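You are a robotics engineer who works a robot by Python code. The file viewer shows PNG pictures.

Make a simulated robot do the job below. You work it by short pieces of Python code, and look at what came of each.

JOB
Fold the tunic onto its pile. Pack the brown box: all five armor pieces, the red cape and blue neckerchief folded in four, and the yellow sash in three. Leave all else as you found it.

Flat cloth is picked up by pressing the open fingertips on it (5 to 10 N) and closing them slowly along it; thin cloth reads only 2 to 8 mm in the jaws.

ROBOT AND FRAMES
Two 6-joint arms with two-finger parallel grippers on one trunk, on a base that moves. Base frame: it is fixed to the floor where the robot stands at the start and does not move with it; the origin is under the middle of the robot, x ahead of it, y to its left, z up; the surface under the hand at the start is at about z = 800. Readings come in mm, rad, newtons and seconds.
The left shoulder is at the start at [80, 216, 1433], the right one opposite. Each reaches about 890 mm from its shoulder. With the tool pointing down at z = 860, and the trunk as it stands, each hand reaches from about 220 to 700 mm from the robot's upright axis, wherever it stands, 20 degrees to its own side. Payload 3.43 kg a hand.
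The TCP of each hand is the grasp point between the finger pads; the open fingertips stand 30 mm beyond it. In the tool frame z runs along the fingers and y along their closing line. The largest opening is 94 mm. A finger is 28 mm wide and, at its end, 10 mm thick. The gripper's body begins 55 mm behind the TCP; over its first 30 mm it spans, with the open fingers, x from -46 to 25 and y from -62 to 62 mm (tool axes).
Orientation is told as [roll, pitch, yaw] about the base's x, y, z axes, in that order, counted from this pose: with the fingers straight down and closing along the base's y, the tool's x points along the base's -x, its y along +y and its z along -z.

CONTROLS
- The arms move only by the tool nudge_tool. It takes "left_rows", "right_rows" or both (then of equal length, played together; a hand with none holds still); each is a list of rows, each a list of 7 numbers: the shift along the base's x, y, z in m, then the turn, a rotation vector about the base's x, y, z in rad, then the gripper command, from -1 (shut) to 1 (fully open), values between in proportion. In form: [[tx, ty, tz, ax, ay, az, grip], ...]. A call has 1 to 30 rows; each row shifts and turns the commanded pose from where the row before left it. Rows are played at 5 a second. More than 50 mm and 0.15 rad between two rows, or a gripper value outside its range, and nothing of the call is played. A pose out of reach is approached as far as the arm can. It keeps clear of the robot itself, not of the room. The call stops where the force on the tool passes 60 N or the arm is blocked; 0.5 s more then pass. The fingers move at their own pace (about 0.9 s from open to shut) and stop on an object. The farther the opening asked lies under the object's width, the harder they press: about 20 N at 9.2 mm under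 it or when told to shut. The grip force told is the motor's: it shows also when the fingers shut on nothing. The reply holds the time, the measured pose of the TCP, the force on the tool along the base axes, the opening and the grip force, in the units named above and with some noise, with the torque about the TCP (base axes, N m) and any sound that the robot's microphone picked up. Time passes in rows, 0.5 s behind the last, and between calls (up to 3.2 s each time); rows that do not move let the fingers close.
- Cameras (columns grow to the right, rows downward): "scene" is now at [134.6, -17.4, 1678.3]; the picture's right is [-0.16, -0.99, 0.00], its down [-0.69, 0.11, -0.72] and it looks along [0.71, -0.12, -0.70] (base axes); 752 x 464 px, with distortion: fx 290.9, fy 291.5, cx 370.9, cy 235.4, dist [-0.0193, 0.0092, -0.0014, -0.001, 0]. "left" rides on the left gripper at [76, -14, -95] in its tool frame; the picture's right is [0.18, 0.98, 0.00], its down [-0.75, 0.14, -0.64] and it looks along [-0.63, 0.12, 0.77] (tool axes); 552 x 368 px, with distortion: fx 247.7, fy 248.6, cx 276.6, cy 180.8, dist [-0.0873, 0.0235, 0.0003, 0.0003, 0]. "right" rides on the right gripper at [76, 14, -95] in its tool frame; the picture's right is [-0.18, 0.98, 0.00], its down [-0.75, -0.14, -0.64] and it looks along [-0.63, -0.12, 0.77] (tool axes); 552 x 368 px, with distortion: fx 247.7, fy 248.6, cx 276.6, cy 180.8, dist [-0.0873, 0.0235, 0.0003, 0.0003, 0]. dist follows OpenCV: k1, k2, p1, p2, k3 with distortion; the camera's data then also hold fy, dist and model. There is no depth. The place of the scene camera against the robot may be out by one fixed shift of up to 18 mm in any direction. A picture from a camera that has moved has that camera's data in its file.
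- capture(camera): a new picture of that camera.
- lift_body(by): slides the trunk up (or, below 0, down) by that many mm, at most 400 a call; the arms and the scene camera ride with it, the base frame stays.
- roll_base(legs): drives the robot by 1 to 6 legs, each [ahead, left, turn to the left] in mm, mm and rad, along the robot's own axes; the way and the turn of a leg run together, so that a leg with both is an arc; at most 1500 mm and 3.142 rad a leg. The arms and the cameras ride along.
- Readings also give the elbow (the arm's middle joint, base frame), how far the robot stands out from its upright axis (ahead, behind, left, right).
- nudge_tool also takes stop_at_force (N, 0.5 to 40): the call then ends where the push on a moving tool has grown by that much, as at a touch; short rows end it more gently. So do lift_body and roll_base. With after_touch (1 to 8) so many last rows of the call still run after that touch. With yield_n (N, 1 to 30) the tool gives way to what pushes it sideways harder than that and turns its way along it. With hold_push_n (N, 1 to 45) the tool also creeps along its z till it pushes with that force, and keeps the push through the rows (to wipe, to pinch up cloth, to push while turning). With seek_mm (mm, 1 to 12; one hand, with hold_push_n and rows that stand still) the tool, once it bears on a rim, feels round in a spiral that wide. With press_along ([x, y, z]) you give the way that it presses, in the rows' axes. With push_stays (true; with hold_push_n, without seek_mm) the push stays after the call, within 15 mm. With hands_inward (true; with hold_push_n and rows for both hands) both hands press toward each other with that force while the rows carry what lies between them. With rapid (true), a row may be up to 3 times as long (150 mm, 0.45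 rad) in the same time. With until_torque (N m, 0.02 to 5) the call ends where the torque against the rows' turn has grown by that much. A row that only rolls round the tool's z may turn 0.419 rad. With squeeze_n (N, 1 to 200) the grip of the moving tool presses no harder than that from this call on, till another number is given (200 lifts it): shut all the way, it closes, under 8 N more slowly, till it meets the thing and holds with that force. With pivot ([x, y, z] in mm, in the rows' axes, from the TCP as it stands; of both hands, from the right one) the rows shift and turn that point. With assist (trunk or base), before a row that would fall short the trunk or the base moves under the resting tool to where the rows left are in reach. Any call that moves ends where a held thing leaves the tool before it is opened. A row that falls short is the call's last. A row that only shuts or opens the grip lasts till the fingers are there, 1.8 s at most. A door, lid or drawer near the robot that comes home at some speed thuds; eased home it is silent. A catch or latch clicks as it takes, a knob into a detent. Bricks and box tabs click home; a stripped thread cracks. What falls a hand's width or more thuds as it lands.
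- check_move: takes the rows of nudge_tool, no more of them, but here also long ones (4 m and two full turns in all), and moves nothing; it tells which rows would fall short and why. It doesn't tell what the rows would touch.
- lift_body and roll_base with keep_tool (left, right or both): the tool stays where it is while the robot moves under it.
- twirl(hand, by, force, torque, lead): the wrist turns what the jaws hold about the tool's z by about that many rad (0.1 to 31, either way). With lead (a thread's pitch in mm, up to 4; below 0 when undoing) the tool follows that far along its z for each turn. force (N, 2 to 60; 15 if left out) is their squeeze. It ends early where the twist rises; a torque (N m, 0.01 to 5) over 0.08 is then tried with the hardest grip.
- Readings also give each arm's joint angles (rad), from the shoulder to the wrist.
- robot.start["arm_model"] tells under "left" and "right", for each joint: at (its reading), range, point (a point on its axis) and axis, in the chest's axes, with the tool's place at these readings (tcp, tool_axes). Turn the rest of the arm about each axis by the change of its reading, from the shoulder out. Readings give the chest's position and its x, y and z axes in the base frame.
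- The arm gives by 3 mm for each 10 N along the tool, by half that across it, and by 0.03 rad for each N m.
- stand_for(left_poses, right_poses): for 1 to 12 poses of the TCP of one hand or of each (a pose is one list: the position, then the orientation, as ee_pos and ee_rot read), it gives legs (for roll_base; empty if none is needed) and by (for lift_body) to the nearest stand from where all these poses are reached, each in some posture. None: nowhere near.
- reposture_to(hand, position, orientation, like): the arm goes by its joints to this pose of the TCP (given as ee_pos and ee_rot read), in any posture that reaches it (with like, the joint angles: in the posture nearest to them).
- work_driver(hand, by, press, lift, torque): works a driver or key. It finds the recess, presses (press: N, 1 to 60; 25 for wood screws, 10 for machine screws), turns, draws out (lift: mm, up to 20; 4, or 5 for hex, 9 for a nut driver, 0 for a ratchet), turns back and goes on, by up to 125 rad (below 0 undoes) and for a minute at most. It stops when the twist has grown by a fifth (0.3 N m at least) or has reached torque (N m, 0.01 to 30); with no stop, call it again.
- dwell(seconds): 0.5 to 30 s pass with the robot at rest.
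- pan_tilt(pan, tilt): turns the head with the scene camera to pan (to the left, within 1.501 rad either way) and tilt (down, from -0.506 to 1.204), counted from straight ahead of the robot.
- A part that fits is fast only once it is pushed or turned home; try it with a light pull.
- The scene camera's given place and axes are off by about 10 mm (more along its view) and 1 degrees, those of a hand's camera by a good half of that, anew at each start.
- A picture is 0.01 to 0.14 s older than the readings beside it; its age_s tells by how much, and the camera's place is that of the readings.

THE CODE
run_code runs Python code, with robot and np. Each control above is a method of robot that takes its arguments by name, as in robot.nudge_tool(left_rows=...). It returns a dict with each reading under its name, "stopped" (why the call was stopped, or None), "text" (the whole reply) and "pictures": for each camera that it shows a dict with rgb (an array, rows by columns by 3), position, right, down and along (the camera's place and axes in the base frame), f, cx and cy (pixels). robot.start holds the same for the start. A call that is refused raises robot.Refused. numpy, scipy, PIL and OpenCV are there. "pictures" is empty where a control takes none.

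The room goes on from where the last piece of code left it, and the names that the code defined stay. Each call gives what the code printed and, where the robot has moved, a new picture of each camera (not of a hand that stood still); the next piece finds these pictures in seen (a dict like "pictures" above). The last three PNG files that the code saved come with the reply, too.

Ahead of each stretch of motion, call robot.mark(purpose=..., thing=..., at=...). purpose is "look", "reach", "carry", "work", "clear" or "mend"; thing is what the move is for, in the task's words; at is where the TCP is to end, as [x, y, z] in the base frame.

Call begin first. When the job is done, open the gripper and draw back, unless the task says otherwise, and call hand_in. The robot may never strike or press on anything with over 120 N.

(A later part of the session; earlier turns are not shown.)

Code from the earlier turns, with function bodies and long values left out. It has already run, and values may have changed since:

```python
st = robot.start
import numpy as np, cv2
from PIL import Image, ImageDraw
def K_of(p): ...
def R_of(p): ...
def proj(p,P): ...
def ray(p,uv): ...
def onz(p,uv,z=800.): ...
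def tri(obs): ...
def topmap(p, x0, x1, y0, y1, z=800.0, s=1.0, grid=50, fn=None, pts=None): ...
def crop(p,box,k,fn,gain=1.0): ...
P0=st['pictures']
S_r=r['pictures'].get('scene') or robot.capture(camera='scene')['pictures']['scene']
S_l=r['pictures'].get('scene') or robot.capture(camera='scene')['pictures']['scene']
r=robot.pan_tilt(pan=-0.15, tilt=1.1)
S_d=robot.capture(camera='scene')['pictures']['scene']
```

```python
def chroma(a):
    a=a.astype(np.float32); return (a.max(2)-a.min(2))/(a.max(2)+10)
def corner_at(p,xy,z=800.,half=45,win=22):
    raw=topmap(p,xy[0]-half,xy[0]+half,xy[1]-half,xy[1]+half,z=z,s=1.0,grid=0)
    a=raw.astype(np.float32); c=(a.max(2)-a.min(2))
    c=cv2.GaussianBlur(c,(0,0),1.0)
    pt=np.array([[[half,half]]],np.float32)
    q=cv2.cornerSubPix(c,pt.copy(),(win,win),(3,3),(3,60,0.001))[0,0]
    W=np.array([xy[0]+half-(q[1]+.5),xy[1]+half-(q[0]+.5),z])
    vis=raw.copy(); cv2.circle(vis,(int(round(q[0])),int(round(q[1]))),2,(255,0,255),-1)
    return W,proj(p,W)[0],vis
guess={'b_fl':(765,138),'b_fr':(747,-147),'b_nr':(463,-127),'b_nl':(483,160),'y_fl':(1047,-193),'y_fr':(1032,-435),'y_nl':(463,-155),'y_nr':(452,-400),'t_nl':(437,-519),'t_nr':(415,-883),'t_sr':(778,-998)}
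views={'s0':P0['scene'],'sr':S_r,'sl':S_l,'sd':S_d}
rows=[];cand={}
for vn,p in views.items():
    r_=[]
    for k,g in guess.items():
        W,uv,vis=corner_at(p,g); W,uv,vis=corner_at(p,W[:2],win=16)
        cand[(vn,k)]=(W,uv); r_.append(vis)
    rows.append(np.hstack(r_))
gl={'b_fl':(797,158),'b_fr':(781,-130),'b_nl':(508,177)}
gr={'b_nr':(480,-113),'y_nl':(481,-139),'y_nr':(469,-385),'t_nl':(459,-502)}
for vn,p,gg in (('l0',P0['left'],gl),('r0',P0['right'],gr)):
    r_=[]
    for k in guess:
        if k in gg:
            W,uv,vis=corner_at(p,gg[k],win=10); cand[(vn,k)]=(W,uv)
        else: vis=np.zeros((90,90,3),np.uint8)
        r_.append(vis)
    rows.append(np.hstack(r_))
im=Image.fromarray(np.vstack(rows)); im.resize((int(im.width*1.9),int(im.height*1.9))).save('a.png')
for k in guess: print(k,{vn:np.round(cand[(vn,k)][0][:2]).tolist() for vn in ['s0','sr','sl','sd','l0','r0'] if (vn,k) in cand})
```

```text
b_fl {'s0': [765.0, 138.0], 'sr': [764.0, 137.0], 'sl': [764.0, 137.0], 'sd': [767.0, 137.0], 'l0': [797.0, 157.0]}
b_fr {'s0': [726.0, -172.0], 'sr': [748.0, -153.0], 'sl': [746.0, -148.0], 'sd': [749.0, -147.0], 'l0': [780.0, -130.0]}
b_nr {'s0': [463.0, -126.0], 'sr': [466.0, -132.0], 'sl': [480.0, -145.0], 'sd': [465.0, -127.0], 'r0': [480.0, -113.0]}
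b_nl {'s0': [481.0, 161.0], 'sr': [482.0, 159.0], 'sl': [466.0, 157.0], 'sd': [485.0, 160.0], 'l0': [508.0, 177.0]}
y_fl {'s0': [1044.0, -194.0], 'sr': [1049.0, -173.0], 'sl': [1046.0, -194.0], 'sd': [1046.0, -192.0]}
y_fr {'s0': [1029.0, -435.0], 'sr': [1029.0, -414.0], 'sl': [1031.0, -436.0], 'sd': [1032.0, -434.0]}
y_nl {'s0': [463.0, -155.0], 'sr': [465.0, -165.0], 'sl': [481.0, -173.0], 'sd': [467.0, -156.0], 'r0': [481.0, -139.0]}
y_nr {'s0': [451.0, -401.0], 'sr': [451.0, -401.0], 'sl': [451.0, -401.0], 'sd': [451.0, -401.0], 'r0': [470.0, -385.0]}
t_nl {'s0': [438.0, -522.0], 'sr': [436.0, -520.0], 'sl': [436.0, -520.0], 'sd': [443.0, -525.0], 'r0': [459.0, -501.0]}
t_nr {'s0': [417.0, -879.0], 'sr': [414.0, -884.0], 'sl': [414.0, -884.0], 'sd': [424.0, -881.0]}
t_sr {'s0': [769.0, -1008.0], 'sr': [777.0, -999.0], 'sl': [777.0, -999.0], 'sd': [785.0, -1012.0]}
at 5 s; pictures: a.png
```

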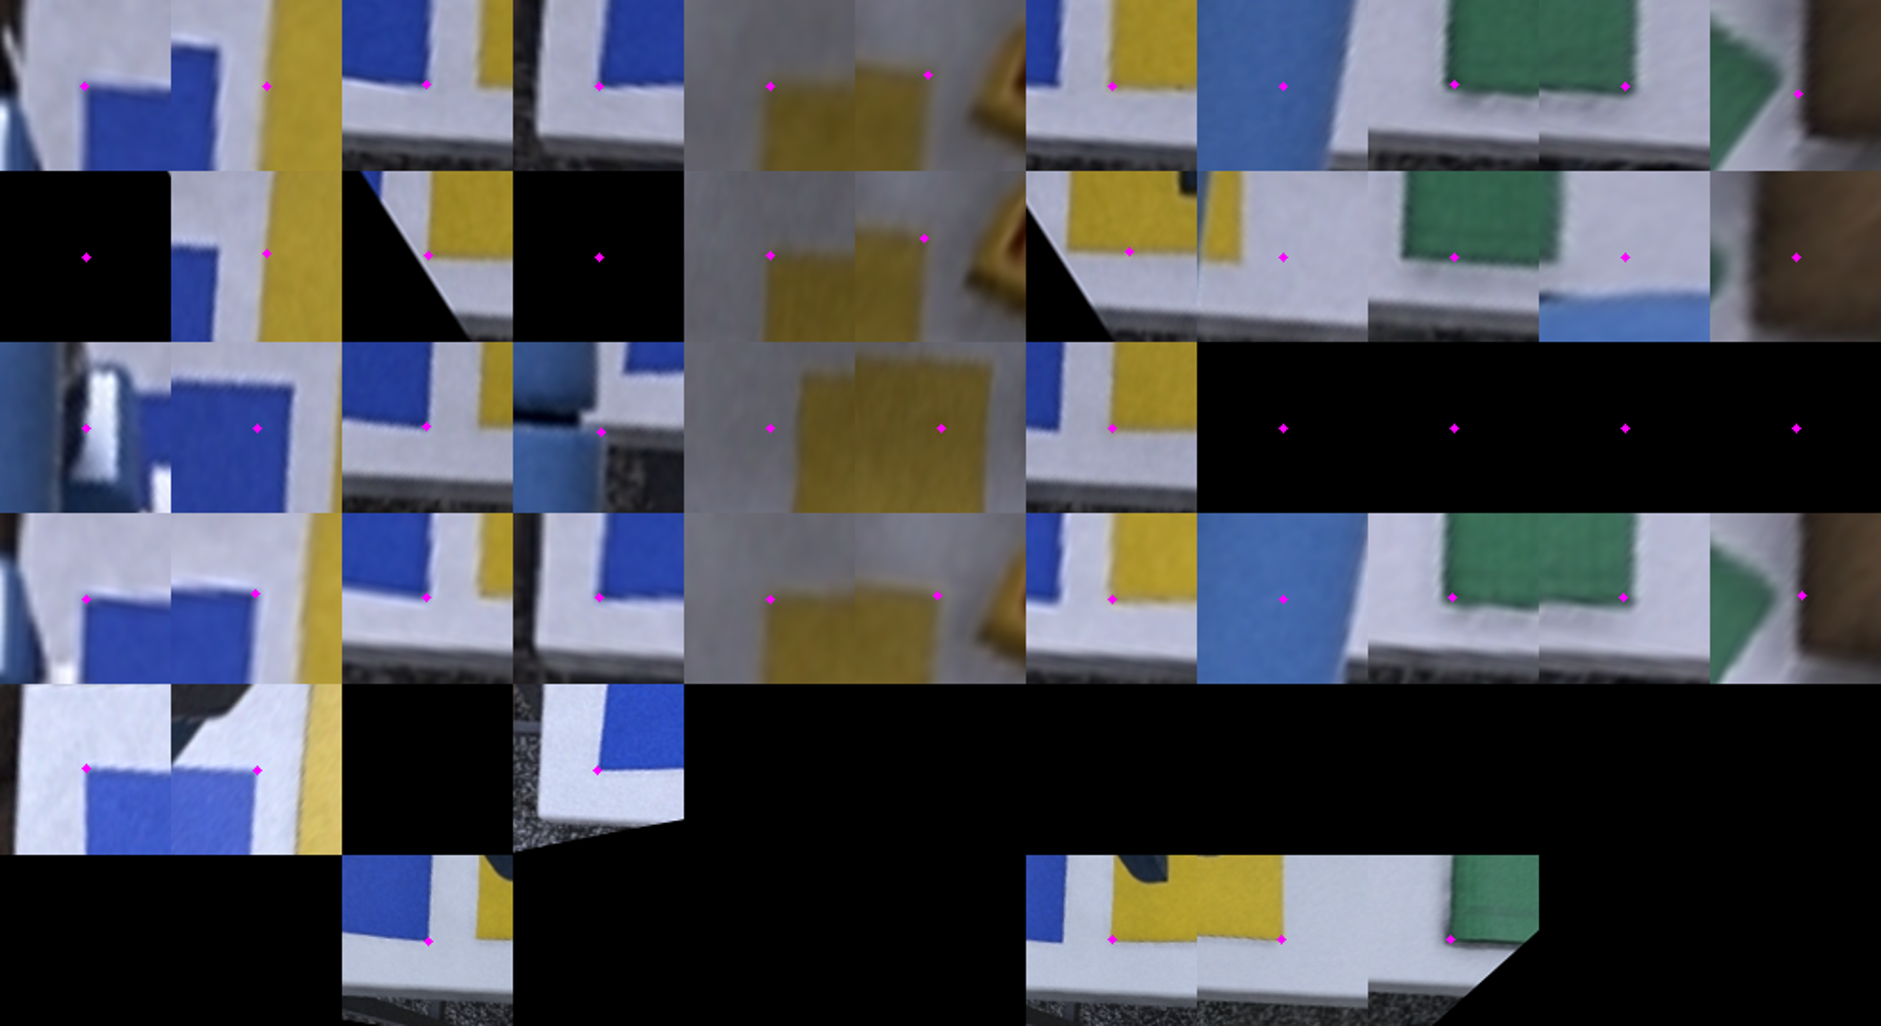

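```python
def score(a,col):
    a=a.astype(np.float32)+1; R,G,B=a[...,0],a[...,1],a[...,2]
    if col=='b': return B-(R+G)/2
    if col=='y': return (R+G)/2-B
    if col=='g': return G-(R+B)/2
    if col=='r': return R-(G+B)/2
def corner2(p,xy,col,dirn,z=800.,half=55):
    raw=topmap(p,xy[0]-half,xy[0]+half,xy[1]-half,xy[1]+half,z=z,s=1.0,grid=0)
    sc=cv2.GaussianBlur(score(raw,col),(0,0),1.0)
    hi=np.percentile(sc,93); lo={'b':12,'y':-12,'g':-6,'r':-6}[col]
    m=(sc>(hi+lo)/2).astype(np.uint8)
    cs,_=cv2.findContours(m,cv2.RETR_EXTERNAL,cv2.CHAIN_APPROX_NONE)
    if not cs: return None,None,raw
    c=max(cs,key=cv2.contourArea)[:,0,:].astype(float)
    Wc=np.c_[xy[0]+half-(c[:,1]+.5),xy[1]+half-(c[:,0]+.5)]
    i=np.argmax(Wc@np.array(dirn,float)); n=len(Wc)
    L=[]
    for sg in (1,-1):
        q=Wc[[(i+sg*j)%n for j in range(6,24)]]; mu=q.mean(0); v=np.linalg.svd(q-mu)[2][0]; L.append((mu,v))
    try: t=np.linalg.solve(np.c_[L[0][1],-L[1][1]],L[1][0]-L[0][0])
    except: return None,None,raw
    X=L[0][0]+t[0]*L[0][1]+0.5*np.array(dirn)
    W=np.r_[X,z]; vis=raw.copy()
    cv2.circle(vis,(int(round(xy[1]+half-X[1]-.5)),int(round(xy[0]+half-X[0]-.5))),2,(255,0,255),-1)
    return W,proj(p,W)[0],vis
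dirs={'fl':(1,1),'fr':(1,-1),'nl':(-1,1),'nr':(-1,-1),'sr':(0,-1)}
off={'s0':(0,0),'sr':(5,15),'sl':(18,-18),'sd':(0,0),'l0':(30,18),'r0':(20,15)}
views={'s0':P0['scene'],'sr':S_r,'sl':S_l,'sd':S_d,'l0':P0['left'],'r0':P0['right']}
use={'s0':['b_fl','b_fr','b_nr','b_nl','y_fl','y_fr','y_nl','t_nl','t_nr','t_sr'],'sr':['b_fr','y_fl','y_fr','y_nl','y_nr','t_nl','t_nr','t_sr'],'sl':['b_fr','b_nr','b_nl','y_fl','y_fr','y_nl'],'sd':['b_fl','b_fr','b_nr','b_nl','y_fl','y_fr','y_nl','t_nl','t_nr','t_sr'],'l0':['b_fl','b_fr','b_nl'],'r0':['b_nr','y_nl','y_nr','t_nl']}
OBS=[];rows=[]
for vn,p in views.items():
    r_=[]
    for k,g in guess.items():
        vis=np.zeros((110,110,3),np.uint8)
        if k in use[vn]:
            W,uv,vis=corner2(p,np.array(g)+off[vn],{'t':'g'}.get(k[0],k[0]),dirs[k[2:]])
            OBS.append((vn,k,uv)); print(vn,k,np.round(W[:2],1),end='; ')
        r_.append(vis)
    print(); rows.append(np.hstack(r_))
im=Image.fromarray(np.vstack(rows)); im.resize((int(im.width*1.5),int(im.height*1.5))).save('a.png')
crop(P0['scene'],(260,290,460,375),9,'b.png',1.8)
```

```text
s0 b_fl [766.9 139. ]; s0 b_fr [ 747.  -148.9]; s0 b_nr [ 460.8 -127.7]; s0 b_nl [479.9 162.6]; s0 y_fl [1045.4 -193. ]; s0 y_fr [1029.8 -436. ]; s0 y_nl [ 463.5 -154.6]; s0 t_nl [ 435.9 -518.8]; s0 t_nr [ 414.5 -880.8]; s0 t_sr [ 776.8 -997.7]; 
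sr b_fr [ 751.4 -127.6]; sr y_fl [1049.3 -171.3]; sr y_fr [1029.9 -415.9]; sr y_nl [ 466.6 -132.1]; sr y_nr [ 437.6 -380. ]; sr t_nl [ 436.4 -494.1]; sr t_nr [ 411.7 -846.1]; sr t_sr [ 770.8 -963.1]; 
sl b_fr [ 768.5 -167.4]; sl b_nr [ 478.2 -145.9]; sl b_nl [496.9 145.6]; sl y_fl [1073.3 -211.1]; sl y_fr [1064.4 -462.8]; sl y_nl [ 480.  -172.1]; 
sd b_fl [768.9 138.4]; sd b_fr [ 750.6 -148.5]; sd b_nr [ 463.6 -127.1]; sd b_nl [483.  161.3]; sd y_fl [1048.  -191.3]; sd y_fr [1033.  -435.8]; sd y_nl [ 467.4 -154.9]; sd t_nl [ 440.  -520.5]; sd t_nr [ 420.2 -884. ]; sd t_sr [ 784.7 -999.5]; 
l0 b_fl [799.  158.9]; l0 b_fr [ 780.6 -130.5]; l0 b_nl [506.2 177.7]; 
r0 b_nr [ 479.1 -114. ]; r0 y_nl [ 481.  -138.5]; r0 y_nr [ 469.2 -385. ]; r0 t_nl [ 459.4 -500.5];
at 5 s; pictures: a.png, b.png
```

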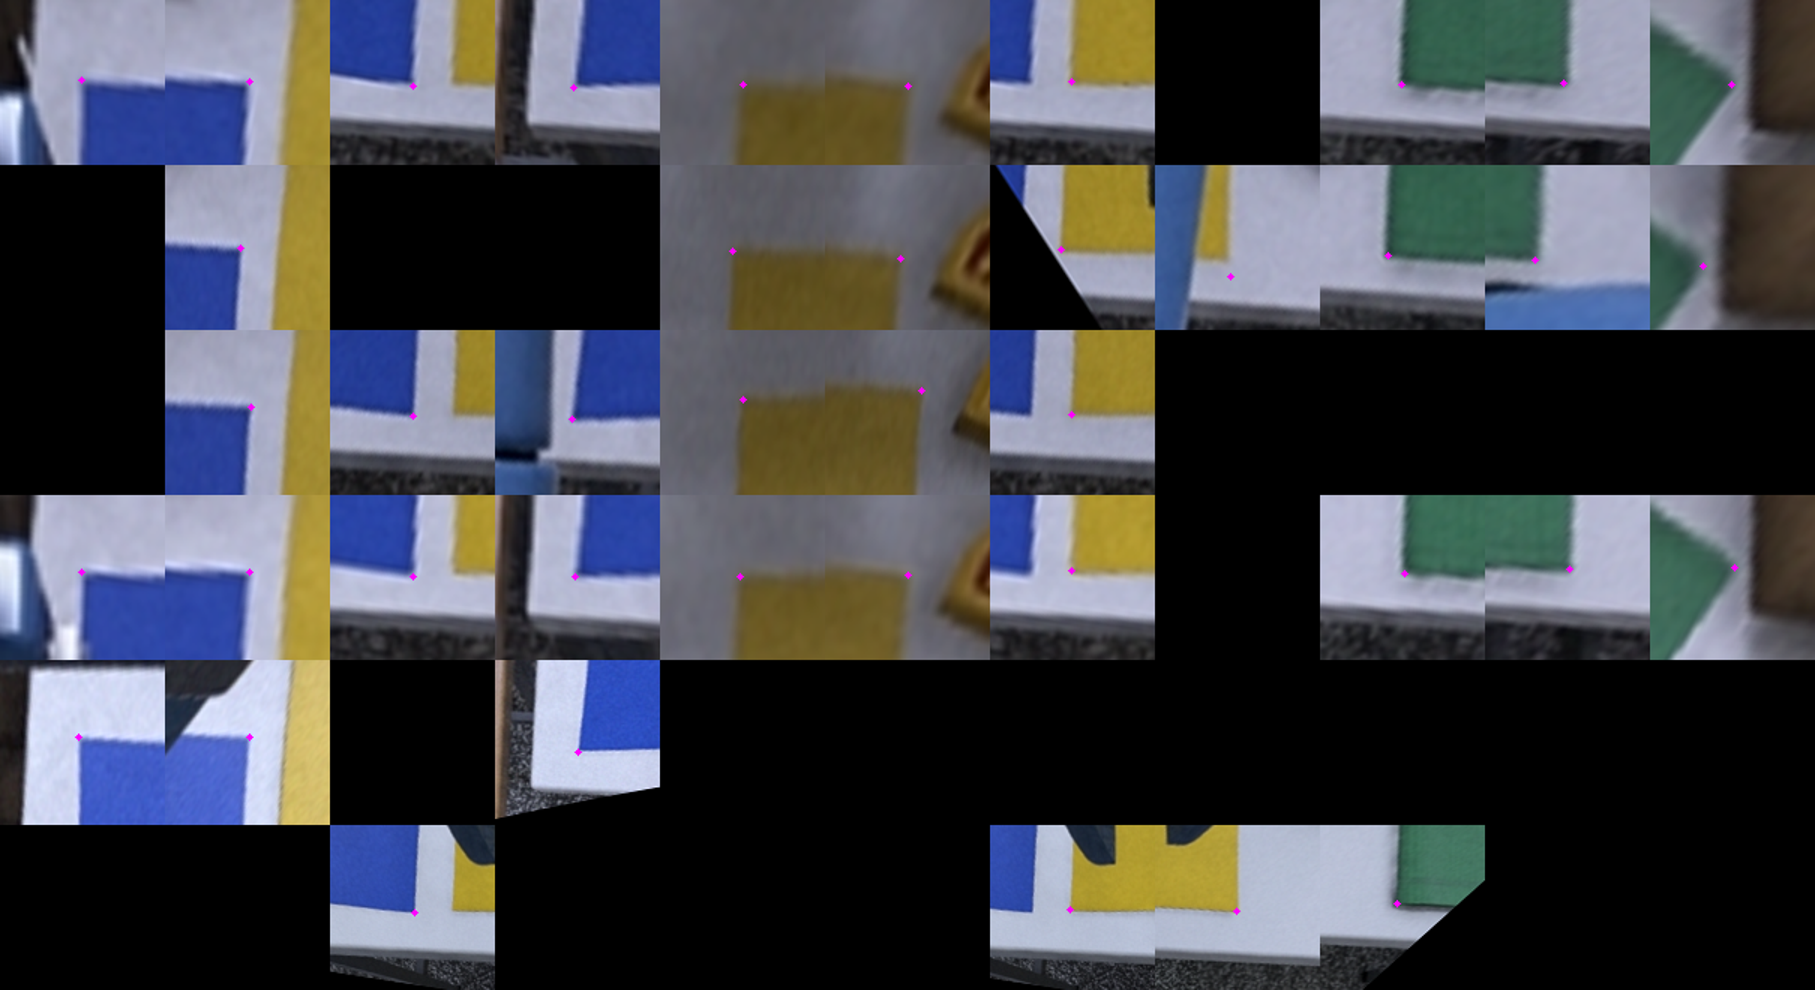

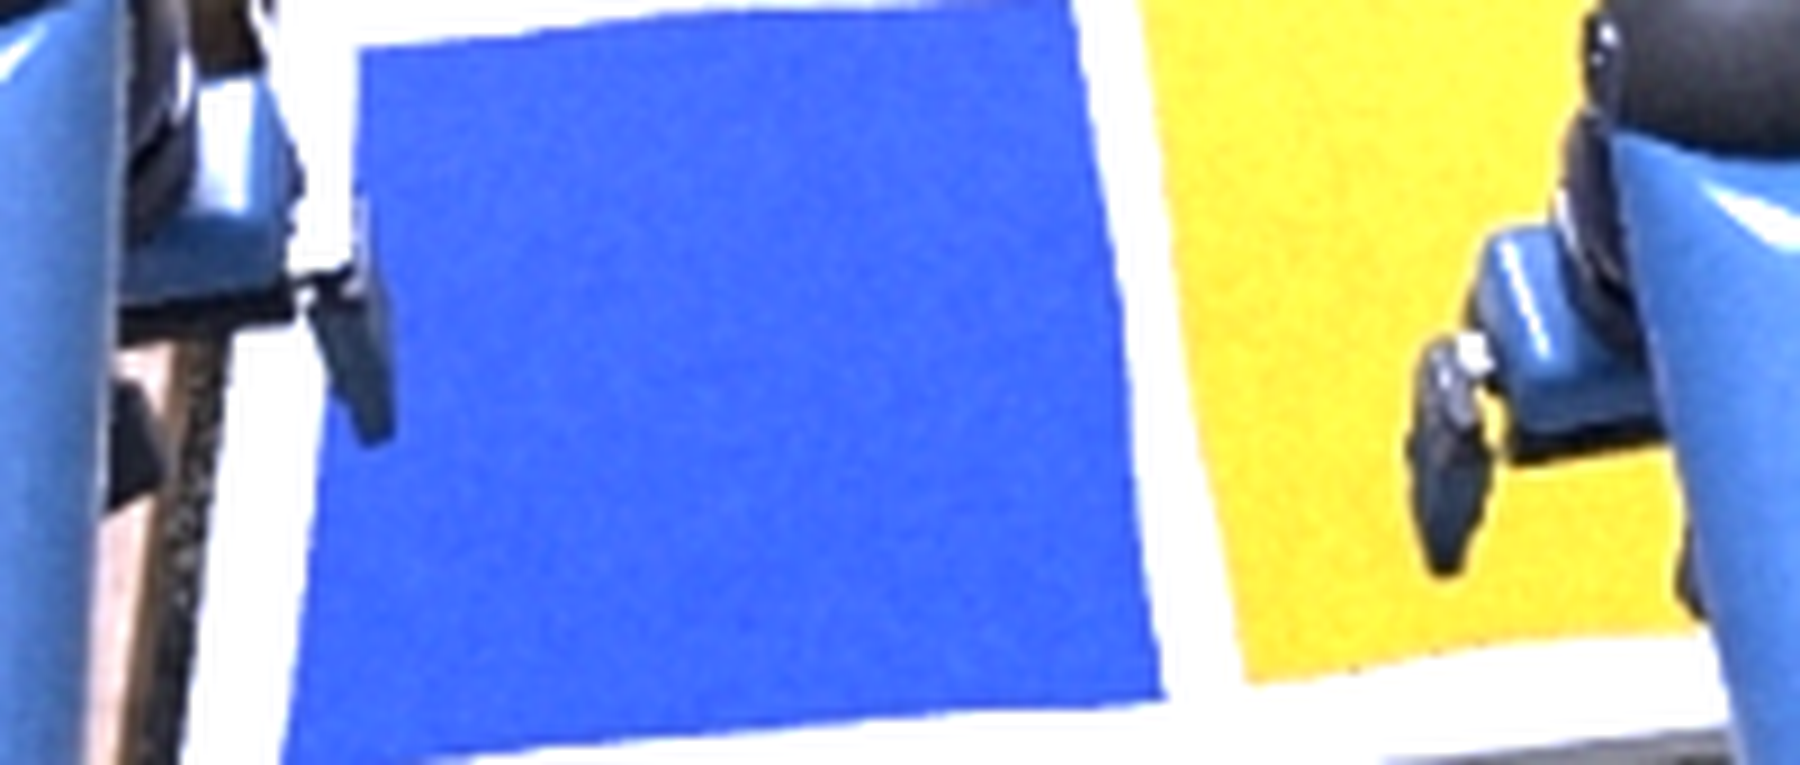

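```python
from scipy.spatial.transform import Rotation as Rot
R0=np.diag([-1.,1.,-1.])
def Rtool(rpy): return Rot.from_euler('xyz',rpy).as_matrix()@R0
def overlay_f(p,pos,rpy,w,fn,k=3.4,box=(0,0,552,368),gain=1.8):
    a=np.clip(p['rgb'].astype(float)*gain,0,255).astype(np.uint8)
    im=Image.fromarray(a).crop(box); im=im.resize((int(im.width*k),int(im.height*k)),Image.LANCZOS); dr=ImageDraw.Draw(im)
    R=Rtool(rpy)
    for s in (1,-1):
        for z in (30,0):
            q=np.array([[14,s*w/2,z],[-14,s*w/2,z],[-14,s*(w/2+10),z],[14,s*(w/2+10),z],[14,s*w/2,z]])@R.T+np.array(pos)
            uv=(proj(p,q)+.5-np.array(box[:2]))*k
            dr.line([tuple(x) for x in uv],fill=(255,0,255) if z else (0,255,0))
    im.save(fn)
overlay_f(P0['left'],st['left_ee_pos'],st['left_ee_rot'],93.8,'a.png',k=5,box=(90,80,450,280))
overlay_f(P0['right'],st['right_ee_pos'],st['right_ee_rot'],93.8,'b.png',k=5,box=(90,80,450,280))
```

```text
at 5 s; pictures: a.png, b.png
```

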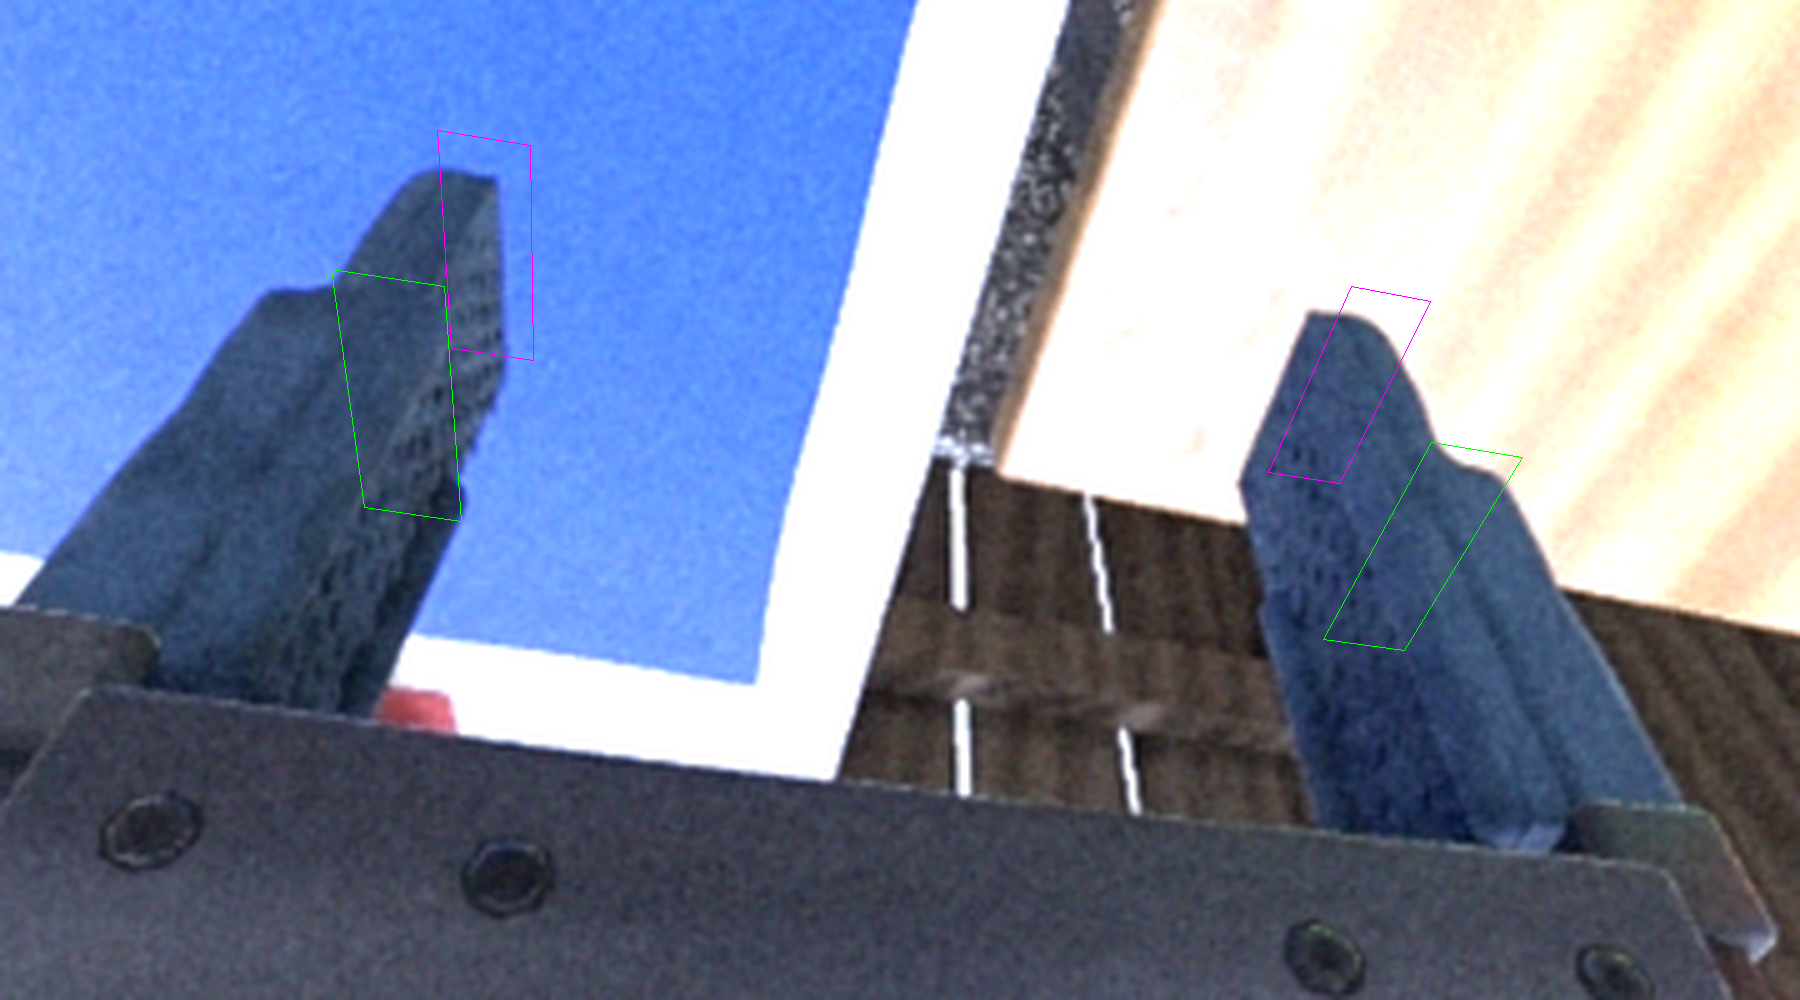

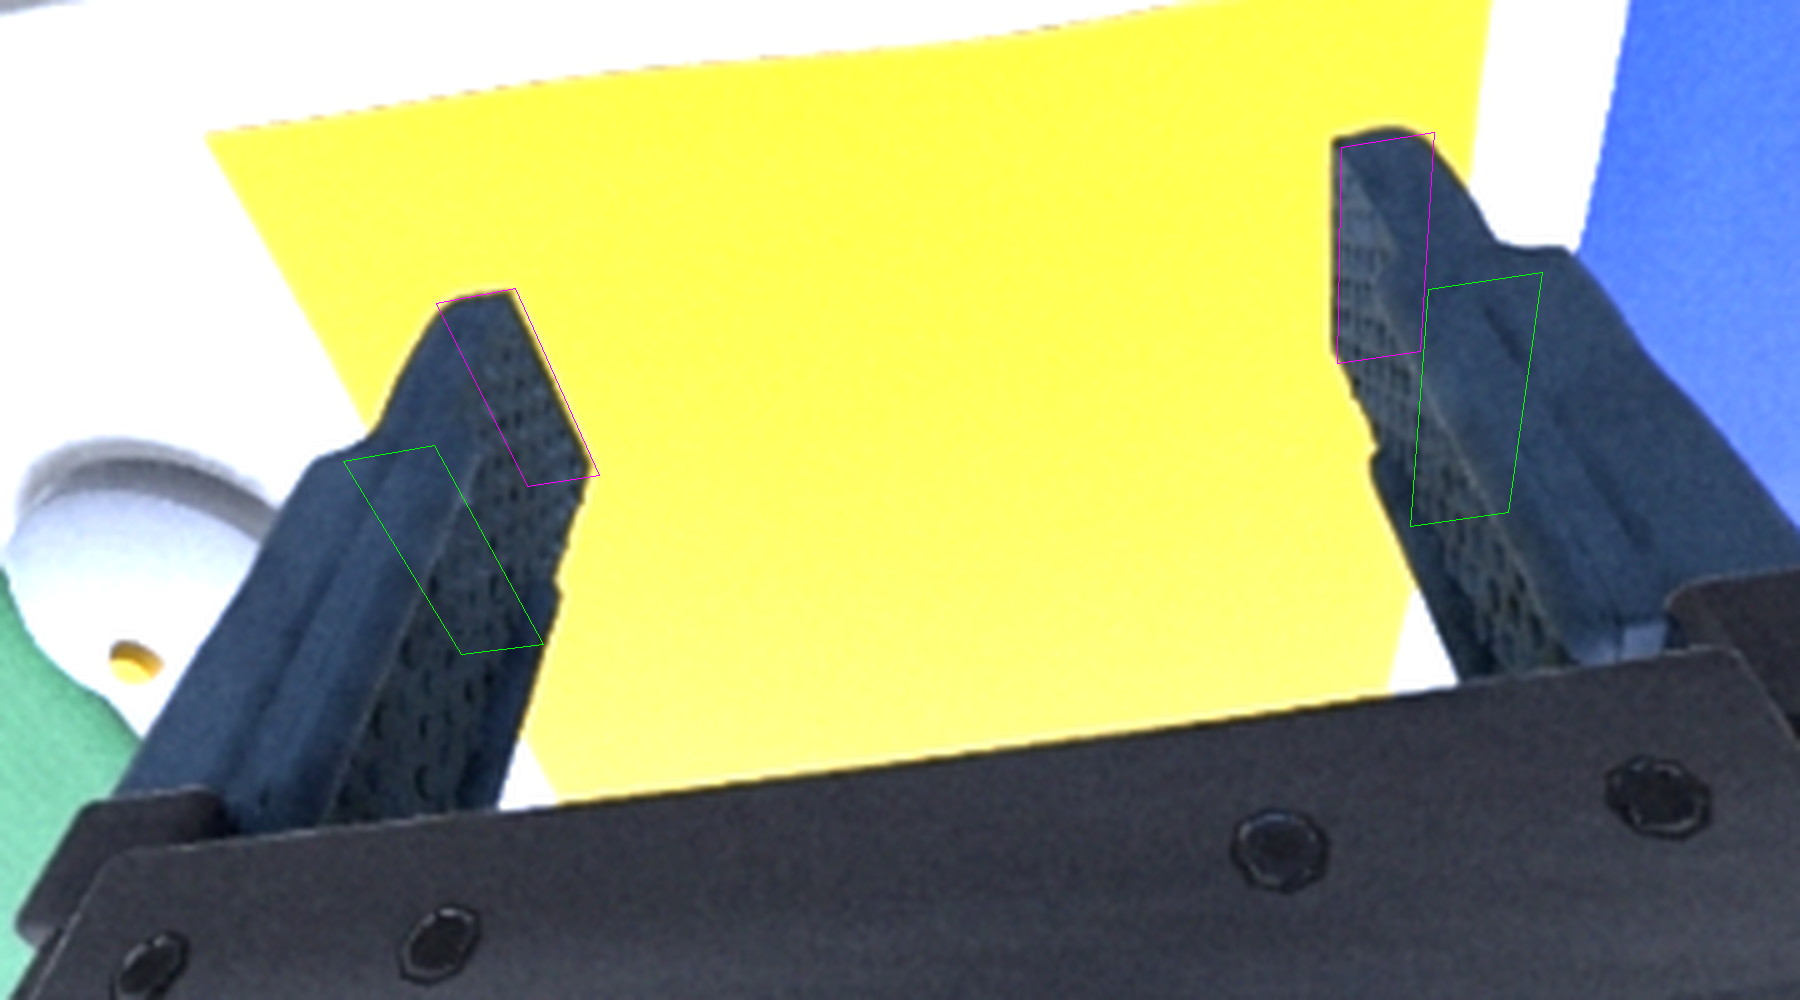

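```python
from scipy.optimize import least_squares
OBS=[o for o in OBS if not (o[0]=='sr' and o[1]=='y_nr')]
kind={'s0':'scene','sr':'scene','sl':'scene','sd':'scene','l0':'left','r0':'right'}
head={v:0.0 for v in views}
KN=[] # known 3D point observations: view, X, uv, sigma
def px(u,v,box,k): return np.array([box[0]+u/k-.5,box[1]+v/k-.5])
for vn,hn,pts in (('l0','left',[((14,-46.9),(497,178)),((-14,-46.9),(504,372)),((14,46.9),(1310,312)),((-14,46.9),(1240,486))]),('r0','right',[((14,-46.9),(511,291)),((-14,-46.9),(591,466)),((14,46.9),(1331,142)),((-14,46.9),(1332,352))])):
    for (a,b),uv in pts:
        KN.append((vn,np.array(st[hn+'_ee_pos'])+R0@np.array([a,b,30.]),px(*uv,(90,80),5),0.7))
KN.append(('s0',np.array([538.9-14,172.8-51.5,966.9]),px(375,442,(260,290),9),0.7))
KN.append(('s0',np.array([478.1-14,-240.3+51.5,901.5]),px(1445,575,(260,290),9),0.7))
CAL={'scene':np.zeros(9),'left':np.zeros(6),'right':np.zeros(6)}
def corr(p,kd,hd=0.0,c=None):
    c=CAL[kd] if c is None else c
    R=R_of(p); q=dict(p)
    R2=Rot.from_rotvec(c[:3]).as_matrix()@R
    pos=np.array(p['position'],float)+R.T@c[3:6]
    if kd=='scene': pos=pos+Rot.from_euler('z',hd).as_matrix()@c[6:9]
    q.update(position=pos,right=R2[0],down=R2[1],along=R2[2]); return q
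ZT=[800.,4.]
def bundle(verbose=True):
    names=sorted({o[1] for o in OBS})
    X0=np.array([np.mean([onz(corr(views[v],kind[v],head[v]),uv,ZT[0])[0,:2] for v,k,uv in OBS if k==n],0) for n in names])
    def f(x):
        c={'scene':x[:9],'left':x[9:15],'right':x[15:21]}; z=x[21]; X=x[22:].reshape(-1,2)
        cv={v:corr(views[v],kind[v],head[v],c[kind[v]]) for v in views}
        r=[]
        for v,k,uv in OBS:
            P=np.r_[X[names.index(k)],z+(3 if k[0]=='t' else 1)]
            r+=list((proj(cv[v],P)[0]-uv)/(0.5 if kind[v]=='scene' else 1.2))
        for v,P,uv,sg in KN: r+=list((proj(cv[v],P)[0]-uv)/sg)
        r+=list(x[:3]/0.012)+list(x[3:6]/np.array([7,7,12]))+list(x[6:9]/9)
        for o in (9,15): r+=list(x[o:o+3]/0.008)+list(x[o+3:o+6]/4)
        r.append((z-ZT[0])/ZT[1])
        return np.array(r)
    s=least_squares(f,np.r_[CAL['scene'],CAL['left'],CAL['right'],ZT[0],X0.ravel()],x_scale=np.r_[[.01]*3,[5]*6,[.01]*3,[3]*3,[.01]*3,[3]*3,3,[3]*X0.size],loss='soft_l1')
    x=s.x; CAL.update(scene=x[:9],left=x[9:15],right=x[15:21])
    PT={n:x[22:].reshape(-1,2)[i] for i,n in enumerate(names)}
    if verbose:
        print('rms',np.sqrt(np.mean(s.fun**2)),'max',np.abs(s.fun).max(),'z',x[21])
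        for k in CAL: print(k,np.round(np.degrees(CAL[k][:3]),2),np.round(CAL[k][3:],1))
        print({k:np.round(v).tolist() for k,v in PT.items()})
    return PT,s
PT,s=bundle()
topmap(corr(S_r,'scene'),300,1300,-1700,300,fn='a.png',s=0.95)
topmap(corr(S_d,'scene'),300,1300,-1700,300,fn='b.png',s=0.95)
```

```text
rms 0.6241583749732155 max 3.5443796748121974 z 795.3651659981601
scene [-1.26  0.5  -0.09] [-4.5  0.5  8.1 -7.2  9.8  0.7]
left [-0.33  0.16 -0.29] [ 4.6 -1.6 -1.7]
right [ 0.2   0.2  -0.41] [ 1.2  0.2 -0.7]
{'b_fl': [795.0, 161.0], 'b_fr': [776.0, -131.0], 'b_nl': [502.0, 182.0], 'b_nr': [483.0, -110.0], 't_nl': [458.0, -502.0], 't_nr': [438.0, -863.0], 't_sr': [808.0, -987.0], 'y_fl': [1084.0, -174.0], 'y_fr': [1069.0, -424.0], 'y_nl': [485.0, -136.0], 'y_nr': [470.0, -387.0]}
at 5 s; pictures: a.png, b.png
```

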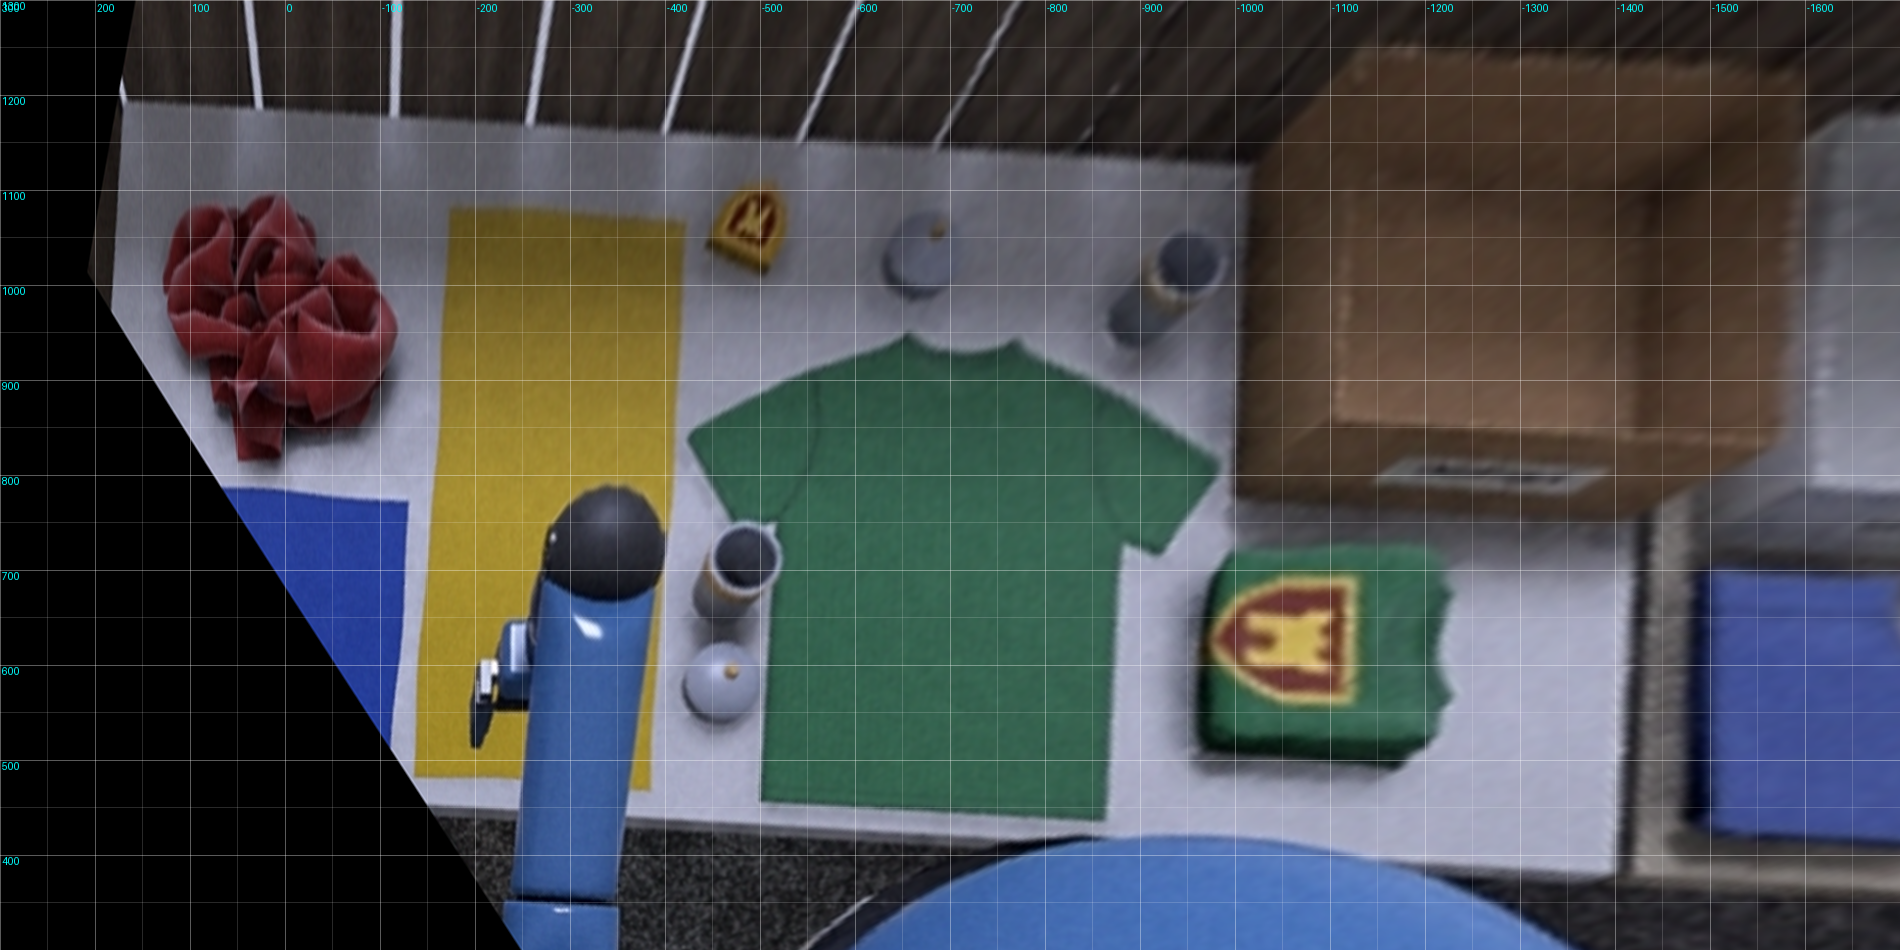

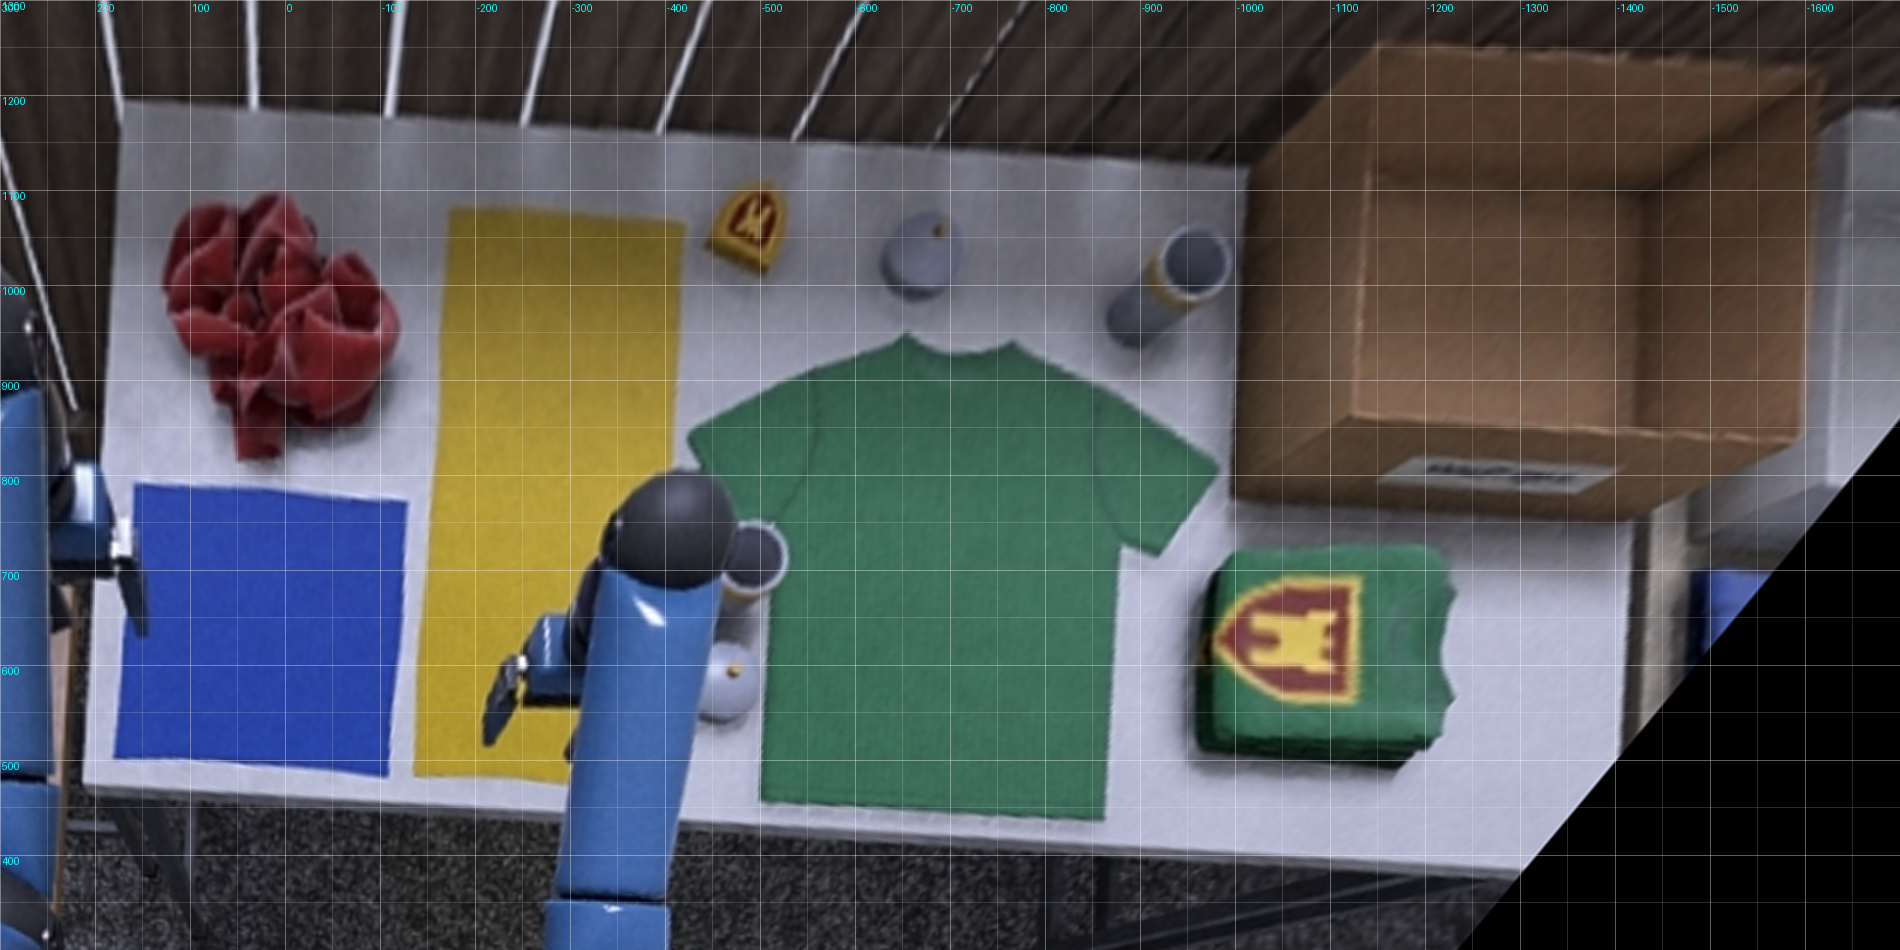

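```python
TH=-0.060
RT=Rot.from_euler('z',TH).as_matrix()
def W2T(P): return np.array(P,float)@RT
def T2W(P): return np.array(P,float)@RT.T
cd,cl,cr,c0=[corr(p,'scene') for p in (S_d,S_l,S_r,P0['scene'])]
print('legs',np.round(W2T(onz(cd,[(1490/2.5,725/2.5),(1537/2.5,722/2.5),(832/2.5,785/2.5),(785/2.5,740/2.5)],0))))
for z in (200,300,400,600,800):
    print(z,np.round(onz(cd,[(840/2.5,912/2.5),(930/2.5,889/2.5),(1010/2.5,886/2.5)],z))[:,:2].tolist(),np.round(onz(cl,[(825/2.5,1155/2.5),(860/2.5,1122/2.5),(910/2.5,1113/2.5),(960/2.5,1128/2.5),(990/2.5,1155/2.5)],z))[:,:2].tolist())
print('chest',[np.round(onz(cd,[(1090/2.5,887/2.5)],z)).tolist() for z in (1500,1400,1300,1200)])
crop(S_l,(270,380,480,464),8,'a.png',2.2)
r=robot.check_move(right_rows=[[-0.05,0.05,-0.02,0,0,0,1]]*4+[[-0.02,0.0,0,0,0,0,1]]*12)
print(r['text'])
r=robot.stand_for(right_poses=[[1050,-480,830,0,0,0]])
print(r['text'])
```

```text
legs [[  504. -1332.     0.]
 [  501. -1445.     0.]
 [  506.   202.     0.]
 [  619.   308.     0.]]
200 [[235.0, 156.0], [249.0, -12.0], [233.0, -160.0]] [[74.0, 288.0], [142.0, 275.0], [204.0, 221.0], [242.0, 145.0], [246.0, 86.0]]
300 [[226.0, 145.0], [239.0, -11.0], [224.0, -148.0]] [[76.0, 274.0], [139.0, 262.0], [197.0, 211.0], [232.0, 141.0], [236.0, 86.0]]
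400 [[217.0, 135.0], [229.0, -10.0], [215.0, -137.0]] [[78.0, 260.0], [136.0, 249.0], [190.0, 202.0], [223.0, 136.0], [226.0, 86.0]]
600 [[199.0, 113.0], [209.0, -8.0], [197.0, -115.0]] [[81.0, 232.0], [131.0, 222.0], [176.0, 183.0], [203.0, 128.0], [206.0, 85.0]]
800 [[180.0, 92.0], [189.0, -6.0], [179.0, -92.0]] [[85.0, 203.0], [125.0, 196.0], [162.0, 164.0], [184.0, 119.0], [186.0, 84.0]]
chest [[[115.0, -28.0, 1500.0]], [[122.0, -49.0, 1400.0]], [[129.0, -71.0, 1300.0]], [[136.0, -92.0, 1200.0]]]
right hand would fall short: row 9, 10, 11, 12, 13, 14, 15, 16 (row 9: the arm would meet the robot's body; short by 20.0 mm and 0.0 rad; no clear posture reaches the last pose from here; it does with the base 0.0 mm ahead and 200.0 to the left; with assist the robot looks for a place from which the rows are in reach)
legs: [[300.0, -225.0, 0.0], [0.0, 0.0, 0.262]]
by: -300.0
at 5 s; pictures: scene, a.png
```

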